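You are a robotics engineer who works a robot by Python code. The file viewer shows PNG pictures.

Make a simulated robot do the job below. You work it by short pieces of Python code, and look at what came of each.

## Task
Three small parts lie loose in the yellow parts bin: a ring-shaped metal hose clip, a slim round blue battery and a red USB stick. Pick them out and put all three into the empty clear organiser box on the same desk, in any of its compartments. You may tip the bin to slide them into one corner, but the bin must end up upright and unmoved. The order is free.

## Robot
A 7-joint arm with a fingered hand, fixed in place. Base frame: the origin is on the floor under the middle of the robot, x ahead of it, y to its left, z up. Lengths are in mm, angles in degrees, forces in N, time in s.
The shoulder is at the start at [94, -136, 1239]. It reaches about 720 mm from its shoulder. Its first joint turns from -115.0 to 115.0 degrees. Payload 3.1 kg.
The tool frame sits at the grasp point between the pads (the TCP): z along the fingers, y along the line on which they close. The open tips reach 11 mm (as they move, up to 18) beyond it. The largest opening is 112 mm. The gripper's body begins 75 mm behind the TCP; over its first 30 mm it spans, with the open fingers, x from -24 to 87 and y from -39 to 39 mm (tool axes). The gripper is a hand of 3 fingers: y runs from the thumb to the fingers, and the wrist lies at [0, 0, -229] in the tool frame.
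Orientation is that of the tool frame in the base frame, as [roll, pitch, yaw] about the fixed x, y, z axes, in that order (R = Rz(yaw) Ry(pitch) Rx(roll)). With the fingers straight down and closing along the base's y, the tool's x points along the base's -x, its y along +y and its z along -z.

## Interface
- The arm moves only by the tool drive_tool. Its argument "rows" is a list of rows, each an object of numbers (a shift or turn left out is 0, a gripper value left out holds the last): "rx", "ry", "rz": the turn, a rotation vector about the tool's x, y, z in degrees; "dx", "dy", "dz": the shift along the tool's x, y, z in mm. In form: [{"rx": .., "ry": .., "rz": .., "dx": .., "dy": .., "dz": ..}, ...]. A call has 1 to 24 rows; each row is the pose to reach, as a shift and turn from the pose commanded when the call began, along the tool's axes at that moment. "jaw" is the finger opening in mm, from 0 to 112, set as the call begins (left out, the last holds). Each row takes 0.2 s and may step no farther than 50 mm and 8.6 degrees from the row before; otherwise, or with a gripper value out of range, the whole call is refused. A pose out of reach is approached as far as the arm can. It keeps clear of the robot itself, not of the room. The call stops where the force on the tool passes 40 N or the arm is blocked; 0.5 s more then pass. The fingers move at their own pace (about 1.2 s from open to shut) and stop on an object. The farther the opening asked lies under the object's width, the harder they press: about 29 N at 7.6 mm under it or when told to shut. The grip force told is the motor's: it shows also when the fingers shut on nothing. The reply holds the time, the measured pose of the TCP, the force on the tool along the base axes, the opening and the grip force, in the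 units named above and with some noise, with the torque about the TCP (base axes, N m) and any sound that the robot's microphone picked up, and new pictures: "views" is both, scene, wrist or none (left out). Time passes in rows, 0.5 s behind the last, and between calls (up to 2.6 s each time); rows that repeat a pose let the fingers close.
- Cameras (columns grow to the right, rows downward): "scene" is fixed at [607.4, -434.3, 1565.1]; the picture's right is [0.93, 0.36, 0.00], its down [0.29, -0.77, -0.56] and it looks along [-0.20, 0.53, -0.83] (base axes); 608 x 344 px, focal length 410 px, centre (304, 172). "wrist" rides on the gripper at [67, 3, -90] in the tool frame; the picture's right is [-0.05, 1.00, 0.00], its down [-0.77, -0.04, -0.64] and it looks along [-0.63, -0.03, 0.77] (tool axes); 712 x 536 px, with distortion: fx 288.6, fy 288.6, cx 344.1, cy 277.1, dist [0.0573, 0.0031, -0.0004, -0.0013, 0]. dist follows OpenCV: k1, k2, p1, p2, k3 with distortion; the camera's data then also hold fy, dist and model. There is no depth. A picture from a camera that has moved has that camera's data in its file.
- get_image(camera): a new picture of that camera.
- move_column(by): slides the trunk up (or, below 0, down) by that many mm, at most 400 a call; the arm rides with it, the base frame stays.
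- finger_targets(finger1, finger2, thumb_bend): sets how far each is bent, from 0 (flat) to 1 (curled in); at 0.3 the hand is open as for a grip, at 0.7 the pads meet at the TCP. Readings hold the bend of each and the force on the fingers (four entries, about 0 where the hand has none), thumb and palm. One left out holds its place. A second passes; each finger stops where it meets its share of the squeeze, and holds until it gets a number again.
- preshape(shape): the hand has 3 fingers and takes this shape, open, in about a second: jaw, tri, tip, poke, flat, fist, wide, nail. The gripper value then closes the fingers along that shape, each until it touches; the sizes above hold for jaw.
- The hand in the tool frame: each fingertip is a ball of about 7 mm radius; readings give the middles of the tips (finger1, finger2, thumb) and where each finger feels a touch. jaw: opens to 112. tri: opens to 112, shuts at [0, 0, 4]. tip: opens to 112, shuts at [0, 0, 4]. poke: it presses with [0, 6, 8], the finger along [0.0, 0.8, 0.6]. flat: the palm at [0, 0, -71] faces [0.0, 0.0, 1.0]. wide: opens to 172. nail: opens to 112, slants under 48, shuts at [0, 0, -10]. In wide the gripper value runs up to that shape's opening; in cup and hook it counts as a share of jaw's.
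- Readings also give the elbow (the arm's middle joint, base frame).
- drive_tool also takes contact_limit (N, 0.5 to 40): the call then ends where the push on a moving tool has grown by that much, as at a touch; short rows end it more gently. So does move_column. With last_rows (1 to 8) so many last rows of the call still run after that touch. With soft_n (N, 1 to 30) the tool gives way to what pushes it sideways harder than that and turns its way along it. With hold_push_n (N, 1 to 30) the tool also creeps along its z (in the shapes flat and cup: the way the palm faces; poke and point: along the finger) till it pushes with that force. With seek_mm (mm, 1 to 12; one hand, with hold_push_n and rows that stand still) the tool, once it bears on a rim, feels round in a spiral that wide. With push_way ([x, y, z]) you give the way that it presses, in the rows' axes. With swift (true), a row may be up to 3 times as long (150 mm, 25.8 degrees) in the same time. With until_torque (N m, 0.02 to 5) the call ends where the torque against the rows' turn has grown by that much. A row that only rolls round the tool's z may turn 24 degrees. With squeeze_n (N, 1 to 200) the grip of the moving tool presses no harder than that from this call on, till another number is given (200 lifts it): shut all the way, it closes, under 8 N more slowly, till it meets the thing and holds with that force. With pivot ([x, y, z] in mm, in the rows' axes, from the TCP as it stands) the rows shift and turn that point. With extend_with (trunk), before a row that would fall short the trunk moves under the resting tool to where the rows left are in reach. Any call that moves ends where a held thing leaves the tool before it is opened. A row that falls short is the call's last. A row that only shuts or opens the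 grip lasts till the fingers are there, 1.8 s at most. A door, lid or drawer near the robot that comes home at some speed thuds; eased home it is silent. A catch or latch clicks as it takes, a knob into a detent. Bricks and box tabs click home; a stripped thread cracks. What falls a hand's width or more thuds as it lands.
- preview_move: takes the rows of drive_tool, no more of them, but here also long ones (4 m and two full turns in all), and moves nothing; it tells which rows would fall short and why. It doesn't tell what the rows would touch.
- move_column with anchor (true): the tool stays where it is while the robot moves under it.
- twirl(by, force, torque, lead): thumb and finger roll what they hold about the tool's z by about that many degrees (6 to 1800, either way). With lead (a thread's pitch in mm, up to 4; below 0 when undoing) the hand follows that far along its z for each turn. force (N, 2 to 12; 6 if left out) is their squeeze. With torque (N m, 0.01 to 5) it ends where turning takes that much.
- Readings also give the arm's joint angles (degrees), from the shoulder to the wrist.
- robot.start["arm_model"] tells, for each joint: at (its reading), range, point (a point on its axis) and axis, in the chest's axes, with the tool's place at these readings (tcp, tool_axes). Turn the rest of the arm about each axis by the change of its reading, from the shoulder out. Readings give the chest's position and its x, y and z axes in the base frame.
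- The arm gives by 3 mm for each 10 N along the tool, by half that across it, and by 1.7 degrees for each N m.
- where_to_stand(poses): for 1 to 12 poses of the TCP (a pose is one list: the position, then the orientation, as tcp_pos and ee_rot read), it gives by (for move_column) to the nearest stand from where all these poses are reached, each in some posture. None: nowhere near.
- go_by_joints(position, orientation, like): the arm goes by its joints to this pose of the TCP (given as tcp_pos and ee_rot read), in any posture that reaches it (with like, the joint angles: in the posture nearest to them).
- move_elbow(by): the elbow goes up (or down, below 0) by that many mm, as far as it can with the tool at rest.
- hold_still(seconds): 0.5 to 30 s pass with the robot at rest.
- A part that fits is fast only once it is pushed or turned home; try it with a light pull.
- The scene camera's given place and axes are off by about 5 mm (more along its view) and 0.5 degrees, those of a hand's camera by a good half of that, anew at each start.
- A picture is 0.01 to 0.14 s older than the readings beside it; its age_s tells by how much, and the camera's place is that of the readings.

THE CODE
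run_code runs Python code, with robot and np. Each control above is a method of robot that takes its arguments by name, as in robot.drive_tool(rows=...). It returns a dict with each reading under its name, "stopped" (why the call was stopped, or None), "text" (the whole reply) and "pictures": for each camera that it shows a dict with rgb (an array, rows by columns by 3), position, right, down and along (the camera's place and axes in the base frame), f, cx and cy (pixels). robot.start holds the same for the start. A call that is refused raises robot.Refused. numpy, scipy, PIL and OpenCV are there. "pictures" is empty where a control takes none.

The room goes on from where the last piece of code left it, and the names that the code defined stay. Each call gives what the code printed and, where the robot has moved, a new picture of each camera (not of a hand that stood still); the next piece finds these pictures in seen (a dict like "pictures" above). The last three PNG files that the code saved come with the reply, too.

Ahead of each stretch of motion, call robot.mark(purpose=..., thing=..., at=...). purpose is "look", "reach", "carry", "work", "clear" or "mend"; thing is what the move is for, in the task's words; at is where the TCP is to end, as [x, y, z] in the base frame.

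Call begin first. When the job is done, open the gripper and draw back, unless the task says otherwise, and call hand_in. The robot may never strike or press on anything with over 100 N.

Request:
begin()

```text
The code runs in /workdir/runs/start0.
t: 0.0
tcp_pos: [277.3, -226.0, 968.7]
ee_rot: [-180.0, 0.0, -180.0]
force: [0.3, 0.1, -0.6]
torque: [-0.02, -0.04, 0.0]
gripper_width: 112.4
grip_force: 0.1
shape: jaw
bend: [0.3, 0.3, 0.3]
finger forces: [0.0, 0.0, 0.0, 0.1, 0.0, 0.1]
fingertips: [[9.8, 61.7, 5.1], [-10.0, 62.0, 5.0], [-0.5, -63.0, 3.9]]
joint angles: [75.9, -49.9, 37.5, 142.5, -46.7, 0.0, -69.3]
elbow: [247.8, -212.3, 1424.4]
trunk travel left (down, up): [-836.0, 154.0]
chest position: [0.8, -2.5, 1258.3]
chest axes: [[1.0, 0.0, -0.0004], [0.0, 1.0, 0.0008], [0.0004, -0.0008, 1.0]]
at 0 s; pictures: scene, wrist
```

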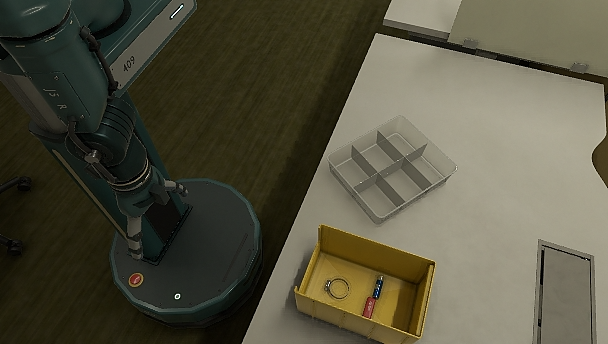

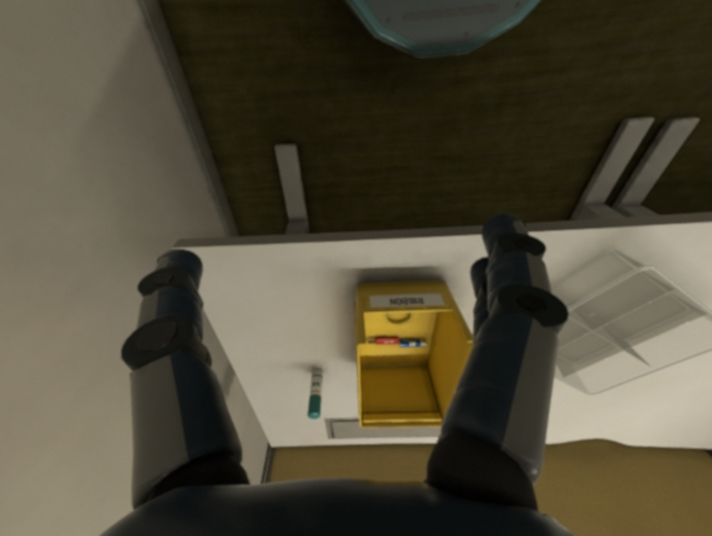

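```python
import numpy as np, cv2, os
from PIL import Image
print(robot.start.keys())
for k,v in robot.start.items():
    if k not in('pictures','text'): print(k, v)
for c,p in robot.start['pictures'].items():
    print(c,{k:(v if k!='rgb' else v.shape) for k,v in p.items()})
S0=robot.start['pictures']['scene']; W0=robot.start['pictures']['wrist']
def crop(p,box,s,name):
    im=Image.fromarray(p['rgb']).crop(box); im=im.resize((im.width*s,im.height*s),Image.BICUBIC); im.save(name)
crop(S0,(280,205,450,344),7,'a.png')
crop(S0,(315,100,475,235),7,'b.png')
crop(W0,(330,250,500,440),6,'c.png')
```

```text
dict_keys(['stopped', 'text', 't', 'tcp_pos', 'ee_rot', 'force', 'torque', 'gripper_width', 'grip_force', 'shape', 'bend', 'finger forces', 'fingertips', 'joint angles', 'elbow', 'trunk travel left (down, up)', 'chest position', 'chest axes', 'pictures', 'arm_model'])
stopped None
t 0.0
tcp_pos [277.3, -226.0, 968.7]
ee_rot [-180.0, 0.0, -180.0]
force [0.3, 0.1, -0.6]
torque [-0.02, -0.04, 0.0]
gripper_width 112.4
grip_force 0.1
shape jaw
bend [0.3, 0.3, 0.3]
finger forces [0.0, 0.0, 0.0, 0.1, 0.0, 0.1]
fingertips [[9.8, 61.7, 5.1], [-10.0, 62.0, 5.0], [-0.5, -63.0, 3.9]]
joint angles [75.9, -49.9, 37.5, 142.5, -46.7, 0.0, -69.3]
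elbow [247.8, -212.3, 1424.4]
trunk travel left (down, up) [-836.0, 154.0]
chest position [0.8, -2.5, 1258.3]
chest axes [[1.0, 0.0, -0.0004], [0.0, 1.0, 0.0008], [0.0004, -0.0008, 1.0]]
arm_model {'at': [75.92, -49.9, 37.53, 142.48, -46.74, 0.0, -69.27], 'range': [[-112.0, 112.0], [-135.0, 135.0], [-18.0, 155.0], [2.0, 147.0], [-164.0, 164.0], [-115.0, 115.0], [-172.0, 172.0]], 'point': [[59.5, 0.9, -99.9], [93.5, -134.8, -19.7], [93.5, -134.8, 0.3], [246.2, -209.2, 166.8], [276.2, -223.9, 94.1], [276.3, -224.0, -60.4], [276.3, -224.1, -130.4]], 'axis': [[0.0004, -0.0008, -1.0], [0.0004, -0.0008, -1.0], [0.4386, 0.8987, -0.0005], [0.4386, 0.8987, -0.0005], [0.0003, -0.0008, -1.0], [-0.354, 0.9353, -0.0008], [0.0003, -0.0008, -1.0]], 'slides': [False, False, False, False, False, False, False], 'tcp': [276.4, -224.2, -289.1], 'tool_axes': [[-1.0, 0.0, -0.0003], [0.0, 1.0, -0.0008], [0.0003, -0.0008, -1.0]]}
scene {'position': array([ 607.4, -434.3, 1565.1]), 'right': array([0.9348, 0.3553, 0.    ]), 'down': array([ 0.2938, -0.7729, -0.5624]), 'along': array([-0.1998,  0.5257, -0.8269]), 'f': 409.5, 'cx': 304.0, 'cy': 172.0, 'age_s': 0.03, 'rgb': (344, 608, 3)}
wrist {'position': array([ 209.4, -223. , 1058. ]), 'right': array([ 4.720e-02,  9.989e-01, -4.000e-04]), 'down': array([ 0.7711, -0.0362,  0.6357]), 'along': array([ 0.635 , -0.0303, -0.7719]), 'f': 288.6, 'cx': 344.1, 'cy': 277.1, 'fy': 288.6, 'dist': array([ 0.0573,  0.0031, -0.0004, -0.0013,  0.    ]), 'model': 'radial', 'age_s': 0.02, 'rgb': (536, 712, 3)}
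at 0 s; pictures: a.png, b.png, c.png
```

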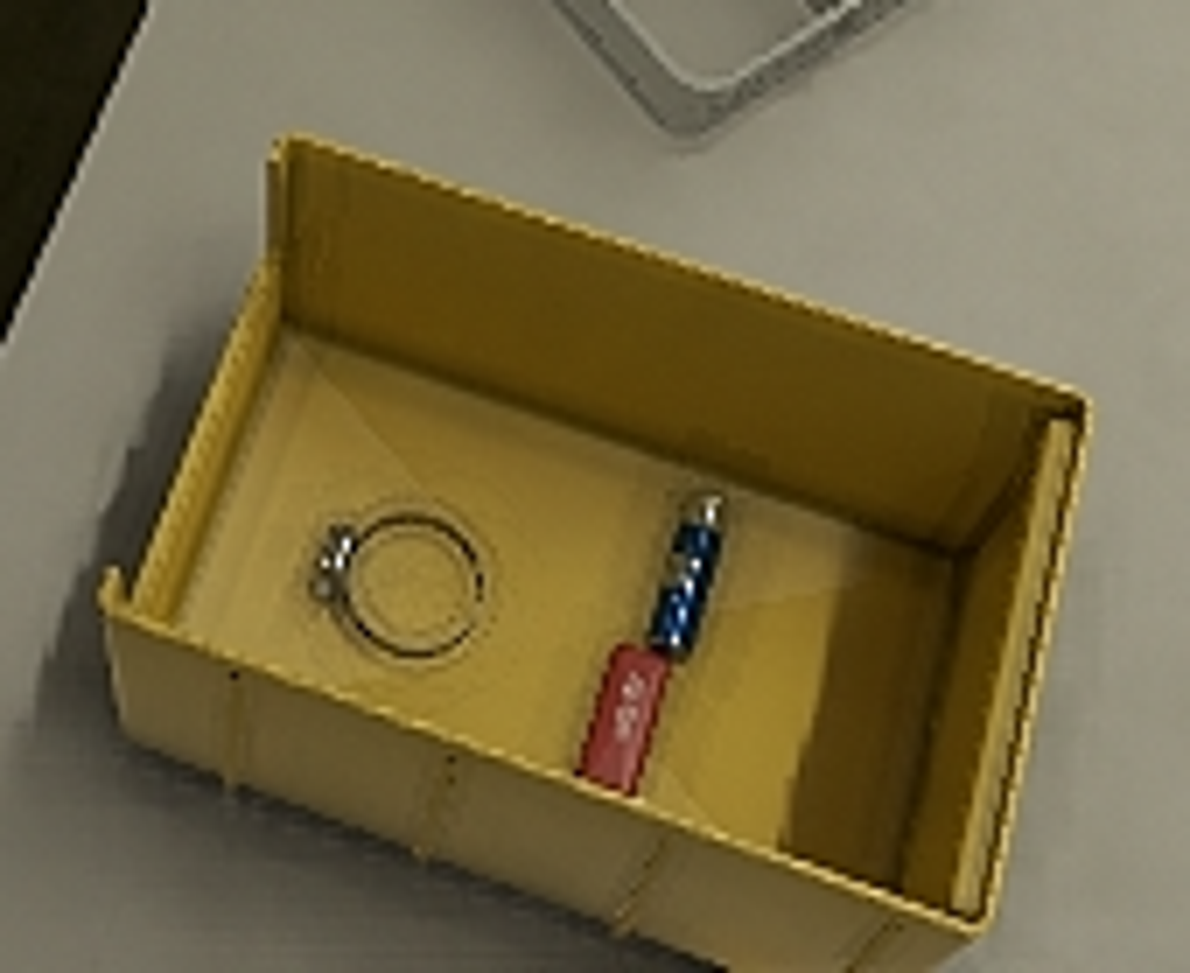

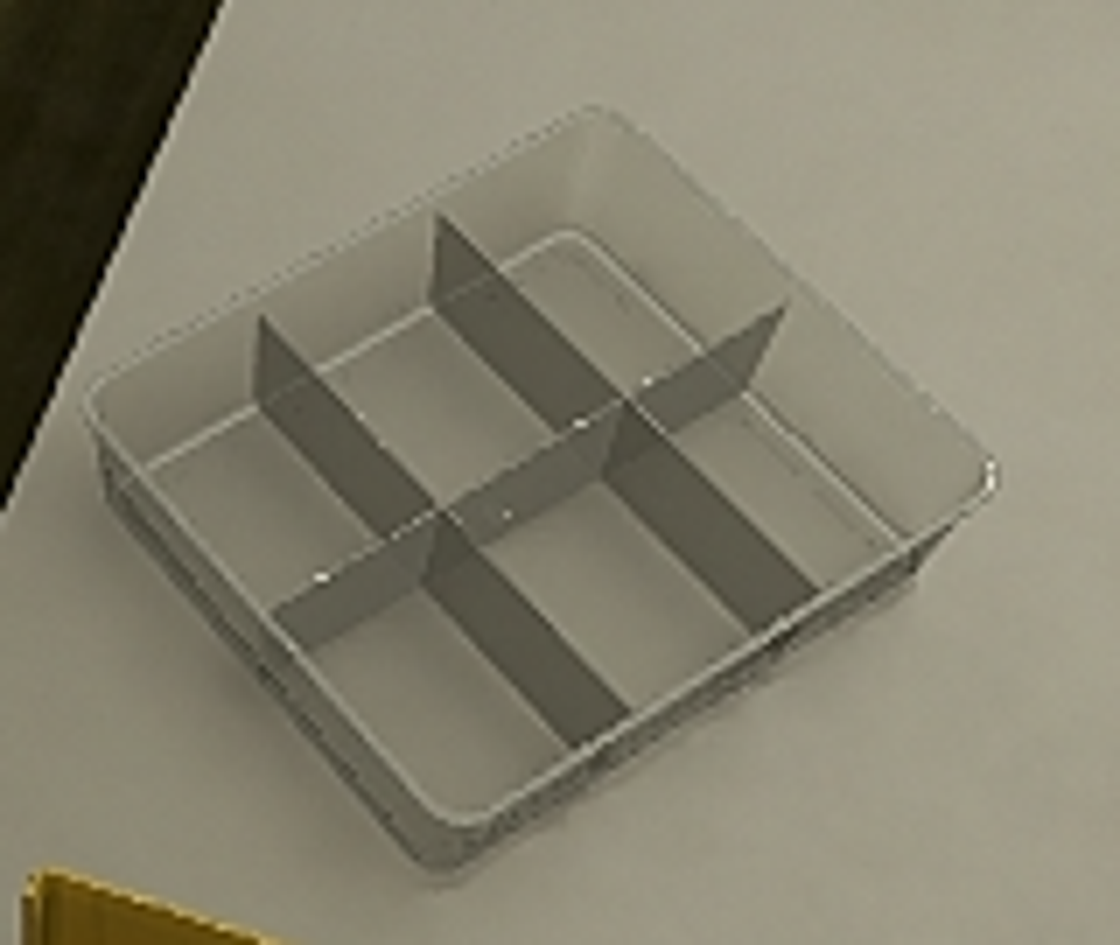

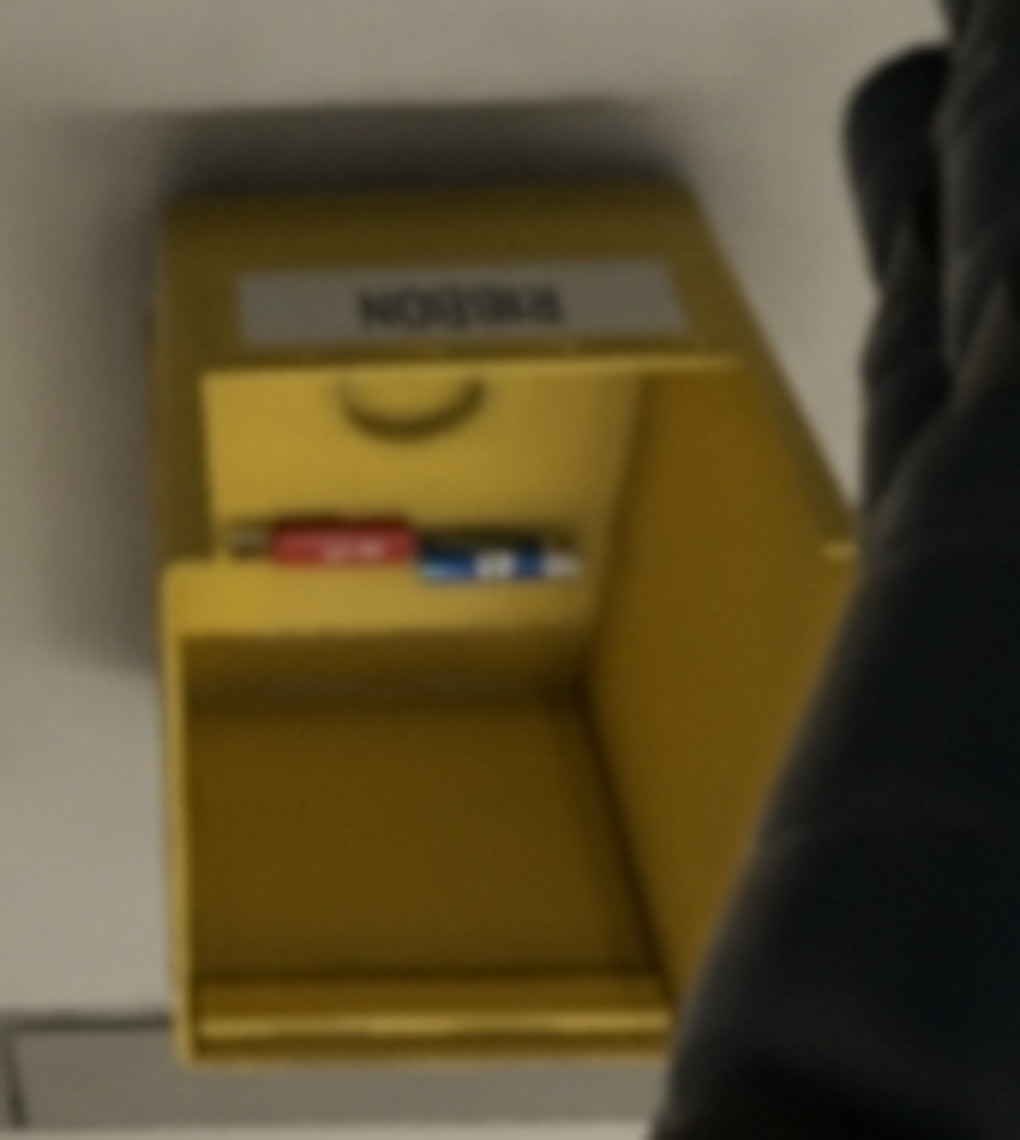

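```python
from scipy.spatial.transform import Rotation as Rot
def ray(p,u,v):
    if 'dist' in p:
        K=np.array([[p['f'],0,p['cx']],[0,p.get('fy',p['f']),p['cy']],[0,0,1.]])
        x,y=cv2.undistortPoints(np.array([[[u,v]]],float),K,np.array(p['dist'],float))[0,0]
    else: x,y=(u-p['cx'])/p['f'],(v-p['cy'])/p['f']
    d=x*np.array(p['right'])+y*np.array(p['down'])+np.array(p['along'])
    return np.array(p['position'],float),d/np.linalg.norm(d)
def proj(p,X):
    X=np.atleast_2d(np.array(X,float))-p['position']
    c=np.stack([X@p['right'],X@p['down'],X@p['along']],1)
    if 'dist' in p:
        K=np.array([[p['f'],0,p['cx']],[0,p.get('fy',p['f']),p['cy']],[0,0,1.]])
        return cv2.projectPoints(c,np.zeros(3),np.zeros(3),K,np.array(p['dist'],float))[0][:,0]
    return np.stack([p['cx']+p['f']*c[:,0]/c[:,2],p['cy']+p['f']*c[:,1]/c[:,2]],1)
def tri(*rays):
    A=np.zeros((3,3));b=np.zeros(3)
    for o,d in rays:
        M=np.eye(3)-np.outer(d,d);A+=M;b+=M@o
    X=np.linalg.solve(A,b)
    return X,[round(float(np.linalg.norm(np.cross(X-o,d))),1) for o,d in rays]
def onz(p,u,v,z):
    o,d=ray(p,u,v);return o+d*(z-o[2])/d[2]
def uc(o,s,x,y): return (o[0]+(x+.5)/s-.5,o[1]+(y+.5)/s-.5)
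A=lambda x,y:uc((280,205),7,x,y)
B=lambda x,y:uc((315,100),7,x,y)
C=lambda x,y:uc((330,250),6,x,y)
np.set_printoptions(precision=1,suppress=True)
for n,a,c in [('front top y+',(283,140),(862,548)),('front top y-',(105,595),(168,570)),('back top y-',(985,932),(185,1060)),('floor back y+',(955,555),(590,692)),('bat tip',(708,497),(582,567)),('usb end',(641,648),(413,545)),('ring far',(484,595),(410,432)),('lip y+',(268,270),(740,360)),('lip y-',(130,605),(205,378))]:
    print(n,*tri(ray(S0,*A(*a)),ray(W0,*C(*c))))
crop(W0,(540,230,712,410),6,'c.png')
```

```text
front top y+ [505.2 -76.7 831.4] [1.6, 1.6]
front top y- [ 505.6 -217.8  832.9] [2.5, 2.5]
back top y- [ 735.7 -217.5  829.8] [1.9, 1.9]
floor back y+ [724.9 -78.8 718.5] [0.0, 0.0]
bat tip [650.4 -91.3 724.5] [1.0, 1.0]
usb end [ 643.8 -141.8  720.1] [1.6, 1.6]
ring far [ 595.6 -144.   717.8] [3.3, 3.3]
lip y+ [507.2 -87.7 774.9] [1.7, 1.7]
lip y- [ 505.3 -204.9  780.2] [5.1, 5.1]
at 0 s; pictures: c.png
```

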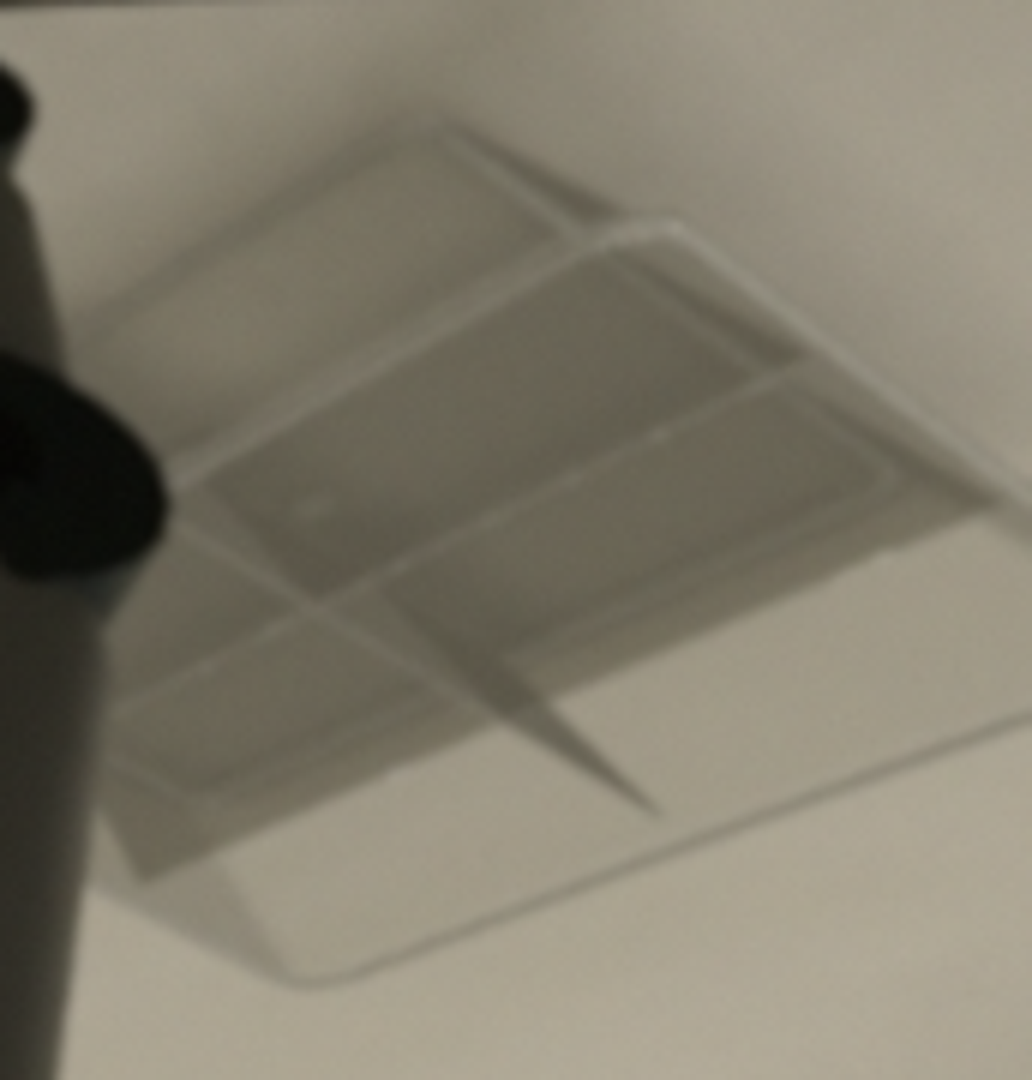

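```python
D=lambda x,y:uc((540,230),6,x,y)
for n,b,d in [('top near-left corner',(88,402),(660,222)),('cross1',(440,510),(315,605)),('div end',(785,303),(662,817)),('div1 end',(262,316),(810,355)),('div2 end',(440,212),(995,510)),('top right',(995,480),(305,985))]:
    print(n,*tri(ray(S0,*B(*b)),ray(W0,*D(*d))))
for n,b in [('c1',(88,402)),('c2',(597,105)),('c3',(997,480)),('c4',(460,823)),('x1',(440,510)),('x2',(627,397))]:
    print(n,onz(S0,*B(*b),780))
for n,b in [('c2',(570,232)),('c4',(440,882)),('x1',(422,582)),('x2',(603,478))]:
    print(n,onz(S0,*B(*b),718))
for n,a,z in [('ring c',(412,585),724),('ring far',(484,595),724),('ring l',(412,513),724),('ring r',(412,657),724),('screw1',(343,532),726),('screw2',(322,595),726),('bat tip',(708,497),724),('bat end',(667,655),724),('usb1',(615,645),726),('usb2',(670,655),726),('usb3',(580,775),726),('usb4',(635,795),726),('floor front y+',(285,325),718),('top back y+',(1090,398),831)]:
    print(n,onz(S0,*A(*a),z))
for n,c,z in [('usb tip',(230,545),723),('usb body',(275,545),724),('usb end',(413,545),724),('bat end',(420,565),724),('bat tip',(582,567),724),('ring far',(410,432),724)]:
    print(n,onz(W0,*C(*c),z))
```

```text
top near-left corner [451.  134.9 765.6] [0.1, 0.1]
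cross1 [576.9 136.4 759.9] [1.7, 1.7]
div end [669.  265.4 760.3] [2.5, 2.5]
div1 end [495.9 196.1 758.6] [1.5, 1.5]
div2 end [543.6 260.8 761.8] [3.0, 3.0]
top right [750.  209.2 766.3] [2.9, 2.9]
c1 [453.8 124.7 780. ]
c2 [584.1 318.5 780. ]
c3 [747.6 201.9 780. ]
c4 [613.3  13.2 780. ]
x1 [577.2 124.1 780. ]
x2 [624.5 191.8 780. ]
c2 [587.7 310.6 718. ]
c4 [613.3  25.1 718. ]
x1 [576.8 136.4 718. ]
x2 [626.  202.6 718. ]
ring c [ 575.1 -147.5  724. ]
ring far [ 596.  -142.8  724. ]
ring l [ 568.2 -126.5  724. ]
ring r [ 581.8 -167.9  724. ]
screw1 [ 550.8 -140.2  726. ]
screw2 [ 551.2 -160.5  726. ]
bat tip [650.5 -89.9 724. ]
bat end [ 651.5 -140.7  724. ]
usb1 [ 636.4 -144.   726. ]
usb2 [ 652.2 -141.1  726. ]
usb3 [ 637.2 -183.5  726. ]
usb4 [ 653.4 -183.3  726. ]
floor front y+ [511.5 -80.5 718. ]
top back y+ [734.2 -70.4 831. ]
usb tip [ 636.9 -199.7  723. ]
usb body [ 636.2 -186.1  724. ]
usb end [ 638.  -144.3  724. ]
bat end [ 647.8 -141.5  724. ]
bat tip [650.6 -92.1 724. ]
ring far [ 587.  -148.7  724. ]
at 0 s; pictures: none, as the robot has not moved
```

```python
def Rdown(yaw,lean=0,leandir=0):
    # yaw: turn about base z from the start orientation; lean: fingers lean outward toward azimuth leandir
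    R=Rot.from_euler('z',yaw,degrees=True)*Rot.from_euler('xyz',[180,0,180],degrees=True)
    ax=np.array([np.sin(np.radians(leandir)),-np.cos(np.radians(leandir)),0])
    return Rot.from_rotvec(ax*np.radians(lean))*R
def pose(p,R): return [float(x) for x in list(p)+list(R.as_euler('xyz',degrees=True))]
print(Rdown(0,5,0).as_matrix().round(3).tolist())
tests={'ring':pose([575,-147,730],Rdown(0)),'bat':pose([650,-116,730],Rdown(90)),'bat3':pose([650,-116,730],Rdown(90,3)),'usb':pose([644,-171,730],Rdown(-90)),'usb2':pose([644,-171,730],Rdown(-90,2)),'usb4':pose([644,-171,730],Rdown(-90,4)),'usb6':pose([644,-171,730],Rdown(-90,6)),'usb10':pose([644,-171,730],Rdown(-90,10)),
'box1':pose([592,75,735],Rdown(56)),'box2':pose([514,131,735],Rdown(-124)),'box3':pose([562,197,735],Rdown(56))}
for k,v in tests.items():
    r=robot.where_to_stand(poses=[v]); print(k,r['text'])
```

```text
[[-0.996, 0.0, 0.087], [0.0, 1.0, 0.0], [-0.087, 0.0, -0.996]]
ring by: None
bat by: None
bat3 by: None
usb by: None
usb2 by: None
usb4 by: None
usb6 by: None
usb10 by: None
box1 by: None
box2 by: None
box3 by: None
at 0 s; pictures: scene, wrist
```

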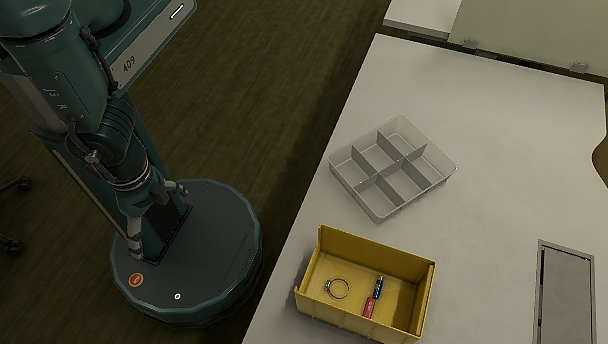

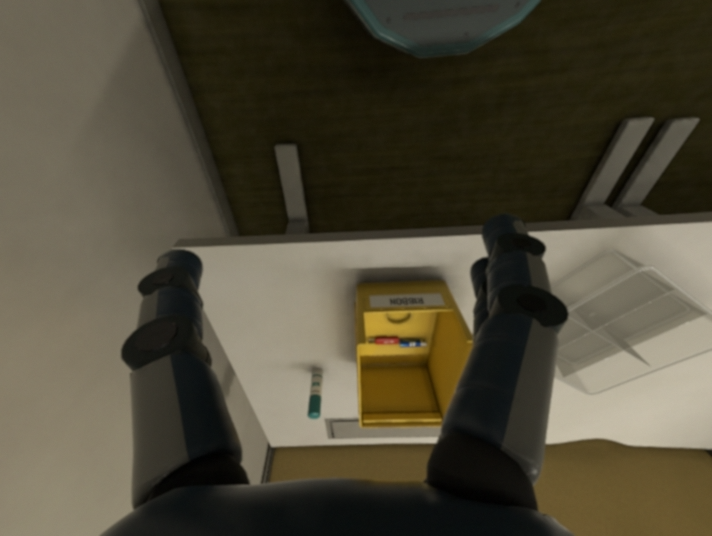

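```python
print(tests['box2'])
for v in ([277.3,-226,968.7,-180,0,-180],[400,-150,900,-180,0,-180],[400,-150,730,-180,0,-180],[450,-150,730,-180,0,-180],[500,-150,730,-180,0,-180],[550,-150,730,-180,0,-180],[575,-150,900,-180,0,-180]):
    r=robot.where_to_stand(poses=[v]); print(v,r['text'])
cmdP=np.array([277.3,-226.0,968.7]); cmdR=Rdown(0)
def rel(P,R,P0=None,R0=None):
    P0=cmdP if P0 is None else P0; R0=cmdR if R0 is None else R0
    d=R0.inv().apply(np.array(P,float)-P0); r=np.degrees((R0.inv()*R).as_rotvec())
    return dict(dx=float(d[0]),dy=float(d[1]),dz=float(d[2]),rx=float(r[0]),ry=float(r[1]),rz=float(r[2]))
for P,R in [([575,-147,900],Rdown(0)),([575,-147,730],Rdown(0)),([650,-116,730],Rdown(90)),([592,75,735],Rdown(56))]:
    r=robot.preview_move(rows=[rel(P,R)]); print(P,r['text'])
```

```text
[514.0, 131.0, 735.0, 180.0, 0.0, 56.000000000000014]
[277.3, -226, 968.7, -180, 0, -180] by: 0.0
[400, -150, 900, -180, 0, -180] by: 0.0
[400, -150, 730, -180, 0, -180] by: -100.0
[450, -150, 730, -180, 0, -180] by: -200.0
[500, -150, 730, -180, 0, -180] by: -300.0
[550, -150, 730, -180, 0, -180] by: -300.0
[575, -150, 900, -180, 0, -180] by: None
[575, -147, 900] every row is in reach
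fingertips at the last pose, as now bent (base frame): [[564.0, -84.0, 895.0], [584.0, -84.0, 895.0], [574.0, -209.0, 896.0]]
[575, -147, 730] would fall short: row 1 (row 1: the arm can't take that pose from this posture; short by 30.0 mm and 0.0 degrees; the last pose is in reach with the trunk moved by -100.0 mm; with extend_with the robot looks for a place from which the rows are in reach)
fingertips at the last pose, as now bent (base frame): [[564.0, -84.0, 725.0], [584.0, -84.0, 725.0], [574.0, -209.0, 726.0]]
[650, -116, 730] would fall short: row 1 (row 1: joint 7 at its end (1 is at the shoulder); short by 94.0 mm and 18.0 degrees; the last pose is in reach with the trunk moved by -250.0 mm; with extend_with the robot looks for a place from which the rows are in reach)
fingertips at the last pose, as now bent (base frame): [[587.0, -125.0, 725.0], [587.0, -105.0, 725.0], [712.0, -115.0, 726.0]]
[592, 75, 735] would fall short: row 1 (row 1: the arm can't take that pose from this posture; short by 32.0 mm and 4.0 degrees; the last pose is in reach with the trunk moved by -100.0 mm; with extend_with the robot looks for a place from which the rows are in reach)
fingertips at the last pose, as now bent (base frame): [[534.0, 102.0, 730.0], [546.0, 119.0, 730.0], [644.0, 41.0, 731.0]]
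at 0 s; pictures: scene, wrist
```

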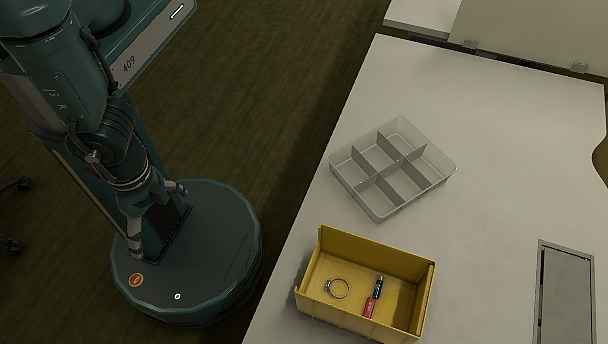

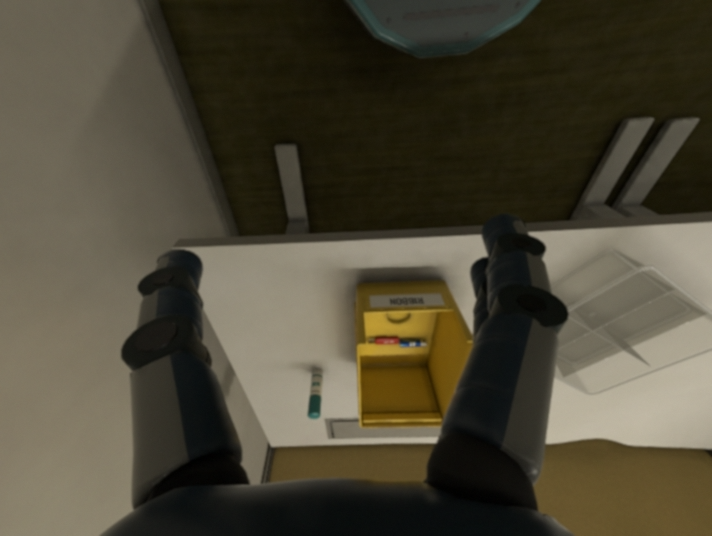

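```python
from scipy.optimize import least_squares
AM=robot.start['arm_model']; q0=np.array(AM['at']); RNG=np.array(AM['range'])
def fk(q,trunk=0,pts=False):
    R=Rot.identity(); t=np.zeros(3); P=[]
    for i in range(7):
        a=np.array(AM['axis'][i]);a/=np.linalg.norm(a);p=np.array(AM['point'][i])
        P.append(R.apply(p)+t)
        Ri=Rot.from_rotvec(a*np.radians(q[i]-q0[i])); ti=p-Ri.apply(p)
        t=R.apply(ti)+t; R=R*Ri
    ch=np.array([0.8,-2.5,1258.3+trunk])
    X=R.apply(AM['tcp'])+t+ch; RR=R*Rot.from_matrix(np.array(AM['tool_axes']).T)
    return (X,RR,np.array(P)+ch) if pts else (X,RR)
def ik(P,R,trunk,qi):
    def f(q):
        X,RR=fk(q,trunk); return np.r_[X-P,np.degrees((RR*R.inv()).as_rotvec())*5,(q-qi)*0.002]
    s=least_squares(f,np.clip(qi,RNG[:,0]+.1,RNG[:,1]-.1),bounds=(RNG[:,0],RNG[:,1]))
    return s.x,np.linalg.norm(s.fun[:3]),np.linalg.norm(s.fun[3:6])/5
for n,P,R,j7 in [('ring',[575,-147,730],Rdown(0),-100),('bat70',[650,-116,722],Rdown(70),-170),('bat75',[650,-116,722],Rdown(75,3),-170),('bat80',[650,-116,722],Rdown(80,3),-170),('bat-270',[650,-116,722],Rdown(90),160),('usb',[644,-171,722],Rdown(-90),-10),('usb3',[644,-171,722],Rdown(-90,3),-10)]:
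  for tr in (-240,-290):
    q,e,er=ik(np.array(P,float),R,tr,np.array([15,-5,70,50,0,60,j7],float)); print(n,tr,q,round(e,1),round(er,1))
```

```text
ring -240 [  20.3   -6.1   60.    78.8    0.1   41.2 -104.2] 0.0 0.0
ring -290 [  20.4   -6.3   51.8   80.8    0.1   47.4 -104.2] 0.0 0.0
bat70 -240 [  12.3   -1.7   85.5   26.2    0.1   68.3 -170.6] 0.0 0.0
bat70 -290 [  13.3   -3.    75.    35.1    0.1   69.9 -170.3] 0.0 0.0
bat75 -240 [  25.7  -18.9   80.4   37.     0.5   59.7 -172. ] 0.0 0.0
bat75 -290 [  25.6  -18.8   71.3   42.8    0.5   62.9 -172. ] 0.0 0.0
bat80 -240 [  37.8  -34.9   89.9   17.2   -0.5   69.4 -172. ] 4.1 1.1
bat80 -290 [  39.8  -37.2   84.    16.8   -0.2   75.8 -172. ] 2.9 0.8
bat-270 -240 [ 11.9  -1.2  85.5  26.2   0.1  68.3 169.3] 0.0 0.0
bat-270 -290 [ 12.7  -2.2  74.9  35.2   0.1  69.9 169.5] 0.0 0.0
usb -240 [ 16.2   0.   90.2  16.5   0.   72.8 -16.2] 3.2 0.5
usb -290 [ 16.2   0.   84.1  16.5   0.   79.4 -16.2] 0.4 0.1
usb3 -240 [ 18.1  -2.1  81.4  34.9   1.   60.9 -16.5] 0.0 0.0
usb3 -290 [ 18.5  -2.6  72.2  41.    1.   64.  -16.3] 0.0 0.0
at 0 s; pictures: none, as the robot has not moved
```

```python
from scipy.spatial.transform import Slerp
from scipy.interpolate import PchipInterpolator
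def meas(r): return np.array(r['tcp_pos'],float),Rot.from_euler('xyz',r['ee_rot'],degrees=True)
def show(r):
    print({k:r.get(k) for k in ('stopped','t','tcp_pos','ee_rot','force','torque','gripper_width','grip_force','finger forces','fingertips','joint angles','trunk travel left (down, up)')})
def plan(P,R,step=40,astep=7,n=None):
    P=np.array(P,float)
    L=np.linalg.norm(P-cmdP); Aa=np.degrees((cmdR.inv()*R).magnitude())
    if n is None: n=max(2,int(np.ceil(1.4*max(L/step,Aa/astep))))
    s=np.arange(1,n+1)/n; s=0.25*s+0.75*(3*s**2-2*s**3)
    sl=Slerp([0,1],Rot.concatenate([cmdR,R]))
    return [rel(cmdP+(P-cmdP)*x,sl(min(x,1))) for x in s]
def go(P,R,step=40,astep=7,n=None,**kw):
    global cmdP,cmdR,last
    r=robot.drive_tool(rows=plan(P,R,step,astep,n),**kw); last=r
    if r['stopped']: cmdP,cmdR=meas(r)
    else: cmdP,cmdR=np.array(P,float),R
    show(r); return r
robot.mark(purpose='reach',thing='hose clip',at=[575,-147,730])
r=go([570,-147,969],Rdown(0),jaw=72,views='both')
W1=r['pictures']['wrist']
```

```text
{'stopped': None, 't': 3.7, 'tcp_pos': [570.5, -145.9, 968.7], 'ee_rot': [179.9, -0.1, -180.0], 'force': [-1.0, 0.6, 0.1], 'torque': [0.02, 0.0, 0.01], 'gripper_width': 72.4, 'grip_force': 0.0, 'finger forces': [0.0, 0.1, 0.0, 0.0, 0.0, 0.1], 'fingertips': [[10.1, 42.1, 5.2], [-8.9, 42.6, 4.7], [1.0, -43.4, 4.3]], 'joint angles': [40.2, -32.3, 62.1, 74.1, 0.1, 43.8, -97.9], 'trunk travel left (down, up)': [-836.0, 154.0]}
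at 4 s; pictures: scene, wrist
```

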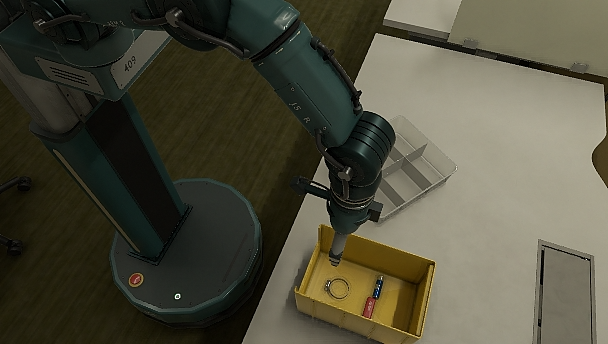

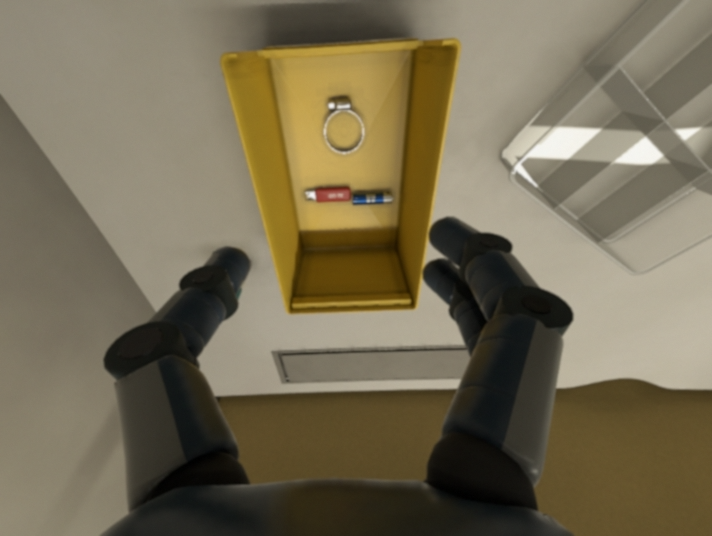

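```python
S1=r['pictures']['scene']
crop(W1,(285,85,415,215),8,'a.png')
crop(S1,(280,150,400,280),8,'b.png')
crop(W1,(210,25,480,325),4,'c.png')
print({k:v for k,v in W1.items() if k!='rgb'})
```

```text
{'position': array([ 502.4, -142.4, 1058.5]), 'right': array([0., 1., 0.]), 'down': array([ 0.8, -0. ,  0.6]), 'along': array([ 0.6, -0. , -0.8]), 'f': 288.6, 'cx': 344.1, 'cy': 277.1, 'fy': 288.6, 'dist': array([ 0.1,  0. , -0. , -0. ,  0. ]), 'model': 'radial', 'age_s': 0.012}
at 4 s; pictures: a.png, b.png, c.png
```

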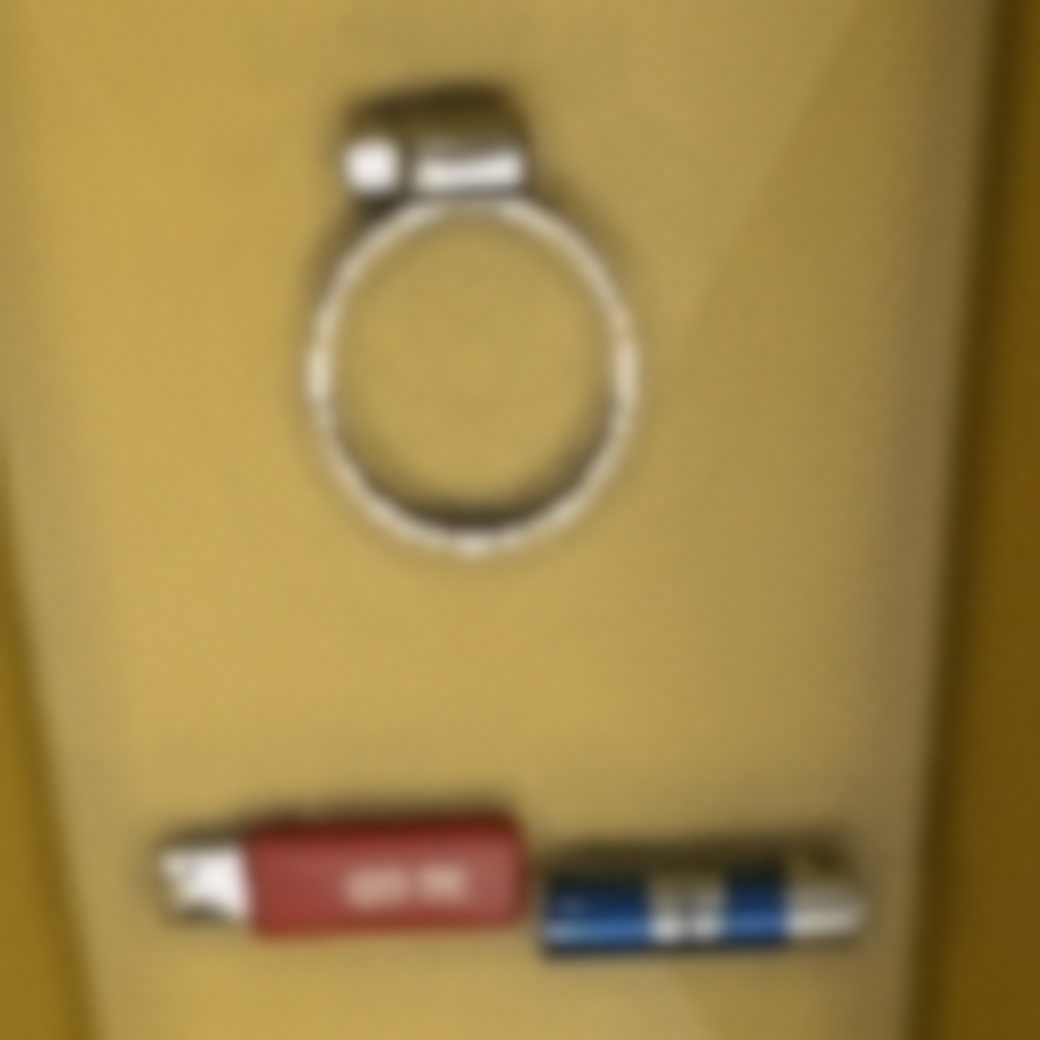

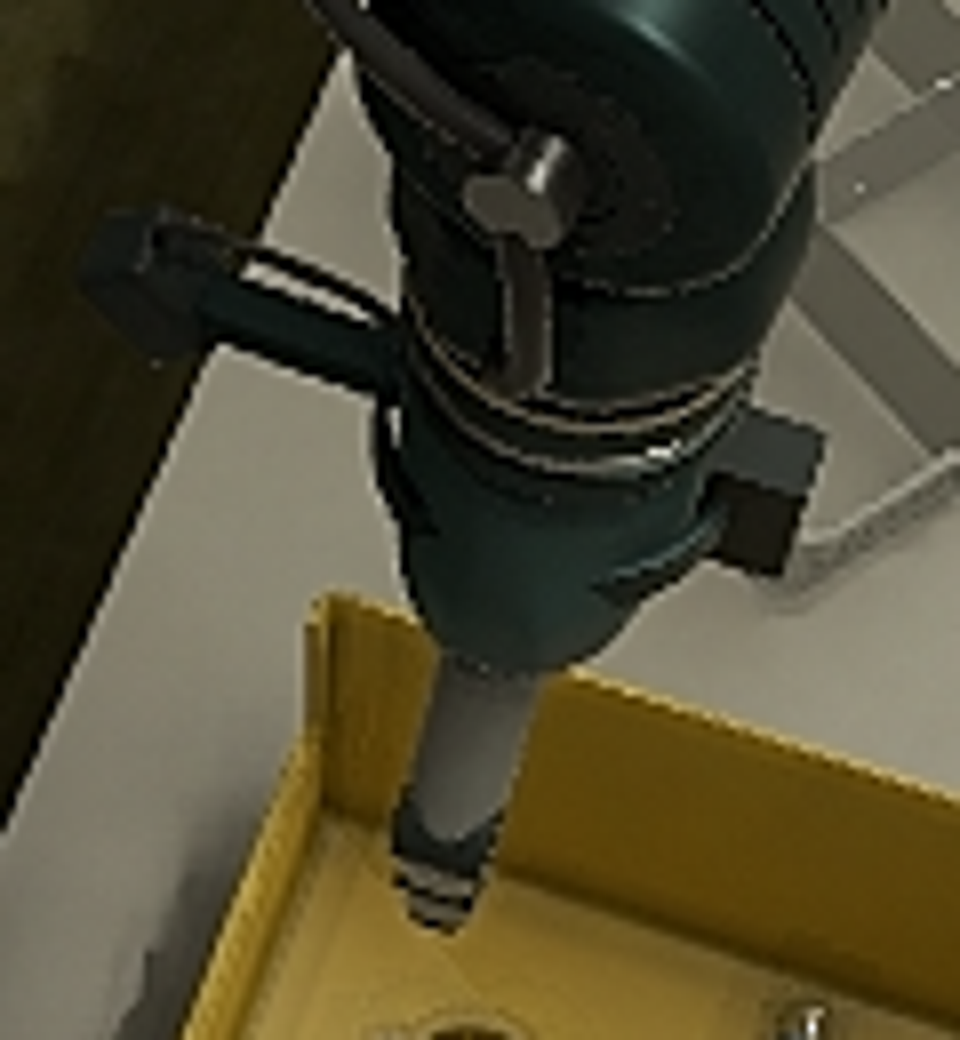

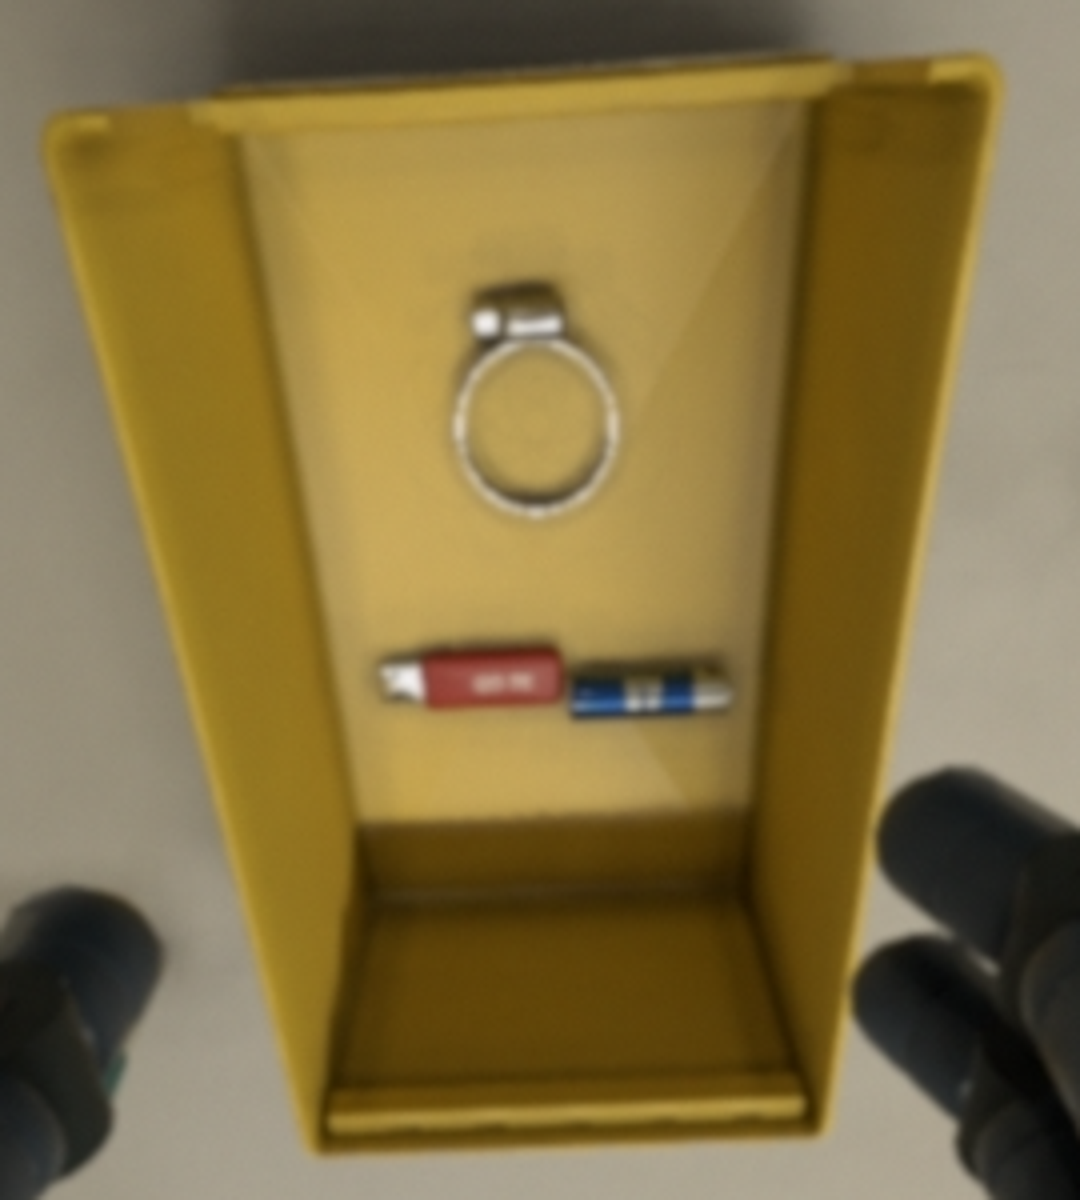

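```python
np.set_printoptions(precision=2,suppress=True)
E=lambda x,y:uc((285,85),8,x,y); F=lambda x,y:uc((280,150),8,x,y); G=lambda x,y:uc((210,25),4,x,y)
P1,R1=meas(r)
def ony(p,u,v,y):
    o,d=ray(p,u,v);return o+d*(y-o[1])/d[1]
for n,f,y in [('cam c',(140,280),-143),('cam out',(80,270),-143),('cam low',(160,360),-155),('blk top far',(825,435),-134),('blk top near',(808,490),-158),('blk bot near',(780,575),-158),('blk bot in',(715,560),-158),('thumb tip',(440,925),-190)]:
    X=ony(S1,*F(*f),y); print(n,X,R1.inv().apply(X-P1))
print((proj(S1,[W1['position'],P1+R1.apply([1,-43.4,4.3]),P1+R1.apply([87,0,-75]),P1+R1.apply([87,0,-105]),P1+R1.apply([-24,0,-116])])-[280,150])*8)
for n,g,c,a in [('front top y+',(997,60),(862,548),(283,140)),('front top y-',(48,120),(168,570),(105,595)),('back top y-',(312,1152),(185,1060),(985,932)),('floor back y+',(752,890),(590,692),(955,555))]:
    print(n,*tri(ray(W1,*G(*g)),ray(W0,*C(*c))),*tri(ray(W1,*G(*g)),ray(S0,*A(*a))))
for n,e,c in [('bat tip',(865,905),(582,567)),('usb tip',(160,878),(228,543)),('usb end',(527,872),(413,548)),('ring far',(475,545),(410,434))]:
    print(n,*tri(ray(W1,*E(*e)),ray(W0,*C(*c))))
for n,e,z in [('ring l',(310,375),728),('ring r',(636,370),728),('ring far',(475,553),728),('ring near',(470,197),728),('usb a',(252,826),726),('usb b',(258,937),726),('usb c',(522,815),726),('usb d',(527,925),726),('usb tip',(160,878),724),('bat a',(543,905),725),('bat tip',(865,897),725)]:
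    print(n,onz(W1,*E(*e),z))
for n,g,z in [('floor f y-',(238,135),718),('floor f y+',(812,100),718),('floor b y-',(370,900),718),('floor b y+',(752,890),718),('top b y+',(828,1135),831),('top b y-',(312,1152),831)]:
    print(n,onz(W1,*G(*g),z))
print((proj(W1,[P1+R1.apply(t) for t in r['fingertips']])-[210,25])*4)
```

```text
cam c [ 486.04 -143.   1069.3 ] [  84.63    3.08 -100.45]
cam out [ 474.35 -143.   1066.14] [ 96.32   3.07 -97.26]
cam low [ 494.49 -155.   1065.15] [ 76.17  -8.93 -96.33]
blk top far [ 608.94 -134.   1075.14] [ -38.26   12.09 -106.48]
blk top near [ 608.9  -158.   1096.39] [ -38.18  -11.88 -127.78]
blk bot near [ 608.77 -158.   1066.43] [-38.1  -11.93 -97.82]
blk bot in [ 597.61 -158.   1064.32] [-26.95 -11.93 -95.69]
thumb tip [ 566.39 -190.    945.23] [  4.07 -44.14  23.4 ]
[[222.69 333.1 ]
 [459.06 886.77]
 [120.38 359.32]
 [117.49 272.56]
 [729.92 435.8 ]]
front top y+ [510.73 -74.12 826.62] [1.3, 1.3] [508.24 -79.71 844.49] [2.1, 2.1]
front top y- [ 511.08 -219.13  827.18] [1.0, 1.0] [ 508.44 -215.74  836.15] [2.1, 2.1]
back top y- [ 743.88 -218.97  825.39] [0.3, 0.3] [ 735.63 -216.27  832.99] [0.2, 0.2]
floor back y+ [734.9  -76.02 711.95] [0.0, 0.0] [724.6  -80.19 725.76] [1.6, 1.6]
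bat tip [656.97 -89.53 719.09] [0.7, 0.7]
usb tip [ 651.16 -198.94  710.78] [0.6, 0.6]
usb end [ 650.96 -141.46  714.85] [0.6, 0.6]
ring far [ 603.98 -146.1   709.99] [0.6, 0.6]
ring l [ 577.36 -166.83  728.  ]
ring r [ 578.7  -124.63  728.  ]
ring far [ 599.92 -146.51  728.  ]
ring near [ 558.67 -145.16  728.  ]
usb a [ 637.09 -181.27  726.  ]
usb b [ 654.39 -182.29  726.  ]
usb c [ 637.21 -141.35  726.  ]
usb d [ 654.32 -141.16  726.  ]
usb tip [ 645.3  -196.25  724.  ]
bat a [ 651.69 -138.63  725.  ]
bat tip [652.84 -89.89 725.  ]
floor f y- [ 518.36 -211.46  718.  ]
floor f y+ [518.16 -80.19 718.  ]
floor b y- [ 728.69 -211.71  718.  ]
floor b y+ [730.84 -77.2  718.  ]
top b y+ [737.95 -71.93 831.  ]
top b y- [ 737.84 -216.81  831.  ]
[[975.23 828.18]
 [945.14 989.9 ]
 [ 97.87 946.14]]
at 4 s; pictures: none, as the robot has not moved
```

```python
def col(by,**kw):
    global cmdP,cmdR,last
    r=robot.move_column(by=by,**kw); last=r; show(r)
    if r['stopped']: cmdP,cmdR=meas(r)
    elif not kw.get('anchor'): cmdP=cmdP+[0,0,by]
    return r
r=col(-140)
W2=robot.get_image(camera='wrist')['pictures']['wrist']; S2=robot.get_image(camera='scene')['pictures']['scene']
P2,R2=meas(r)
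crop(W2,(250,120,470,310),5,'a.png')
crop(S2,(280,190,420,330),7,'b.png')
crop(S0,(100,140,220,280),7,'c.png')
```

```text
{'stopped': None, 't': 6.0, 'tcp_pos': [568.5, -146.2, 831.4], 'ee_rot': [179.9, -0.1, -180.0], 'force': [-0.1, -0.5, 0.0], 'torque': [0.01, -0.02, -0.01], 'gripper_width': 72.4, 'grip_force': 0.1, 'finger forces': [0.1, 0.1, 0.0, 0.1, 0.0, 0.1], 'fingertips': [[10.1, 42.1, 5.2], [-8.9, 42.6, 4.7], [1.0, -43.4, 4.3]], 'joint angles': [41.0, -33.3, 62.2, 73.7, 0.1, 44.0, -97.8], 'trunk travel left (down, up)': [-696.0, 294.0]}
at 6 s; pictures: scene, wrist, a.png, b.png, c.png
```

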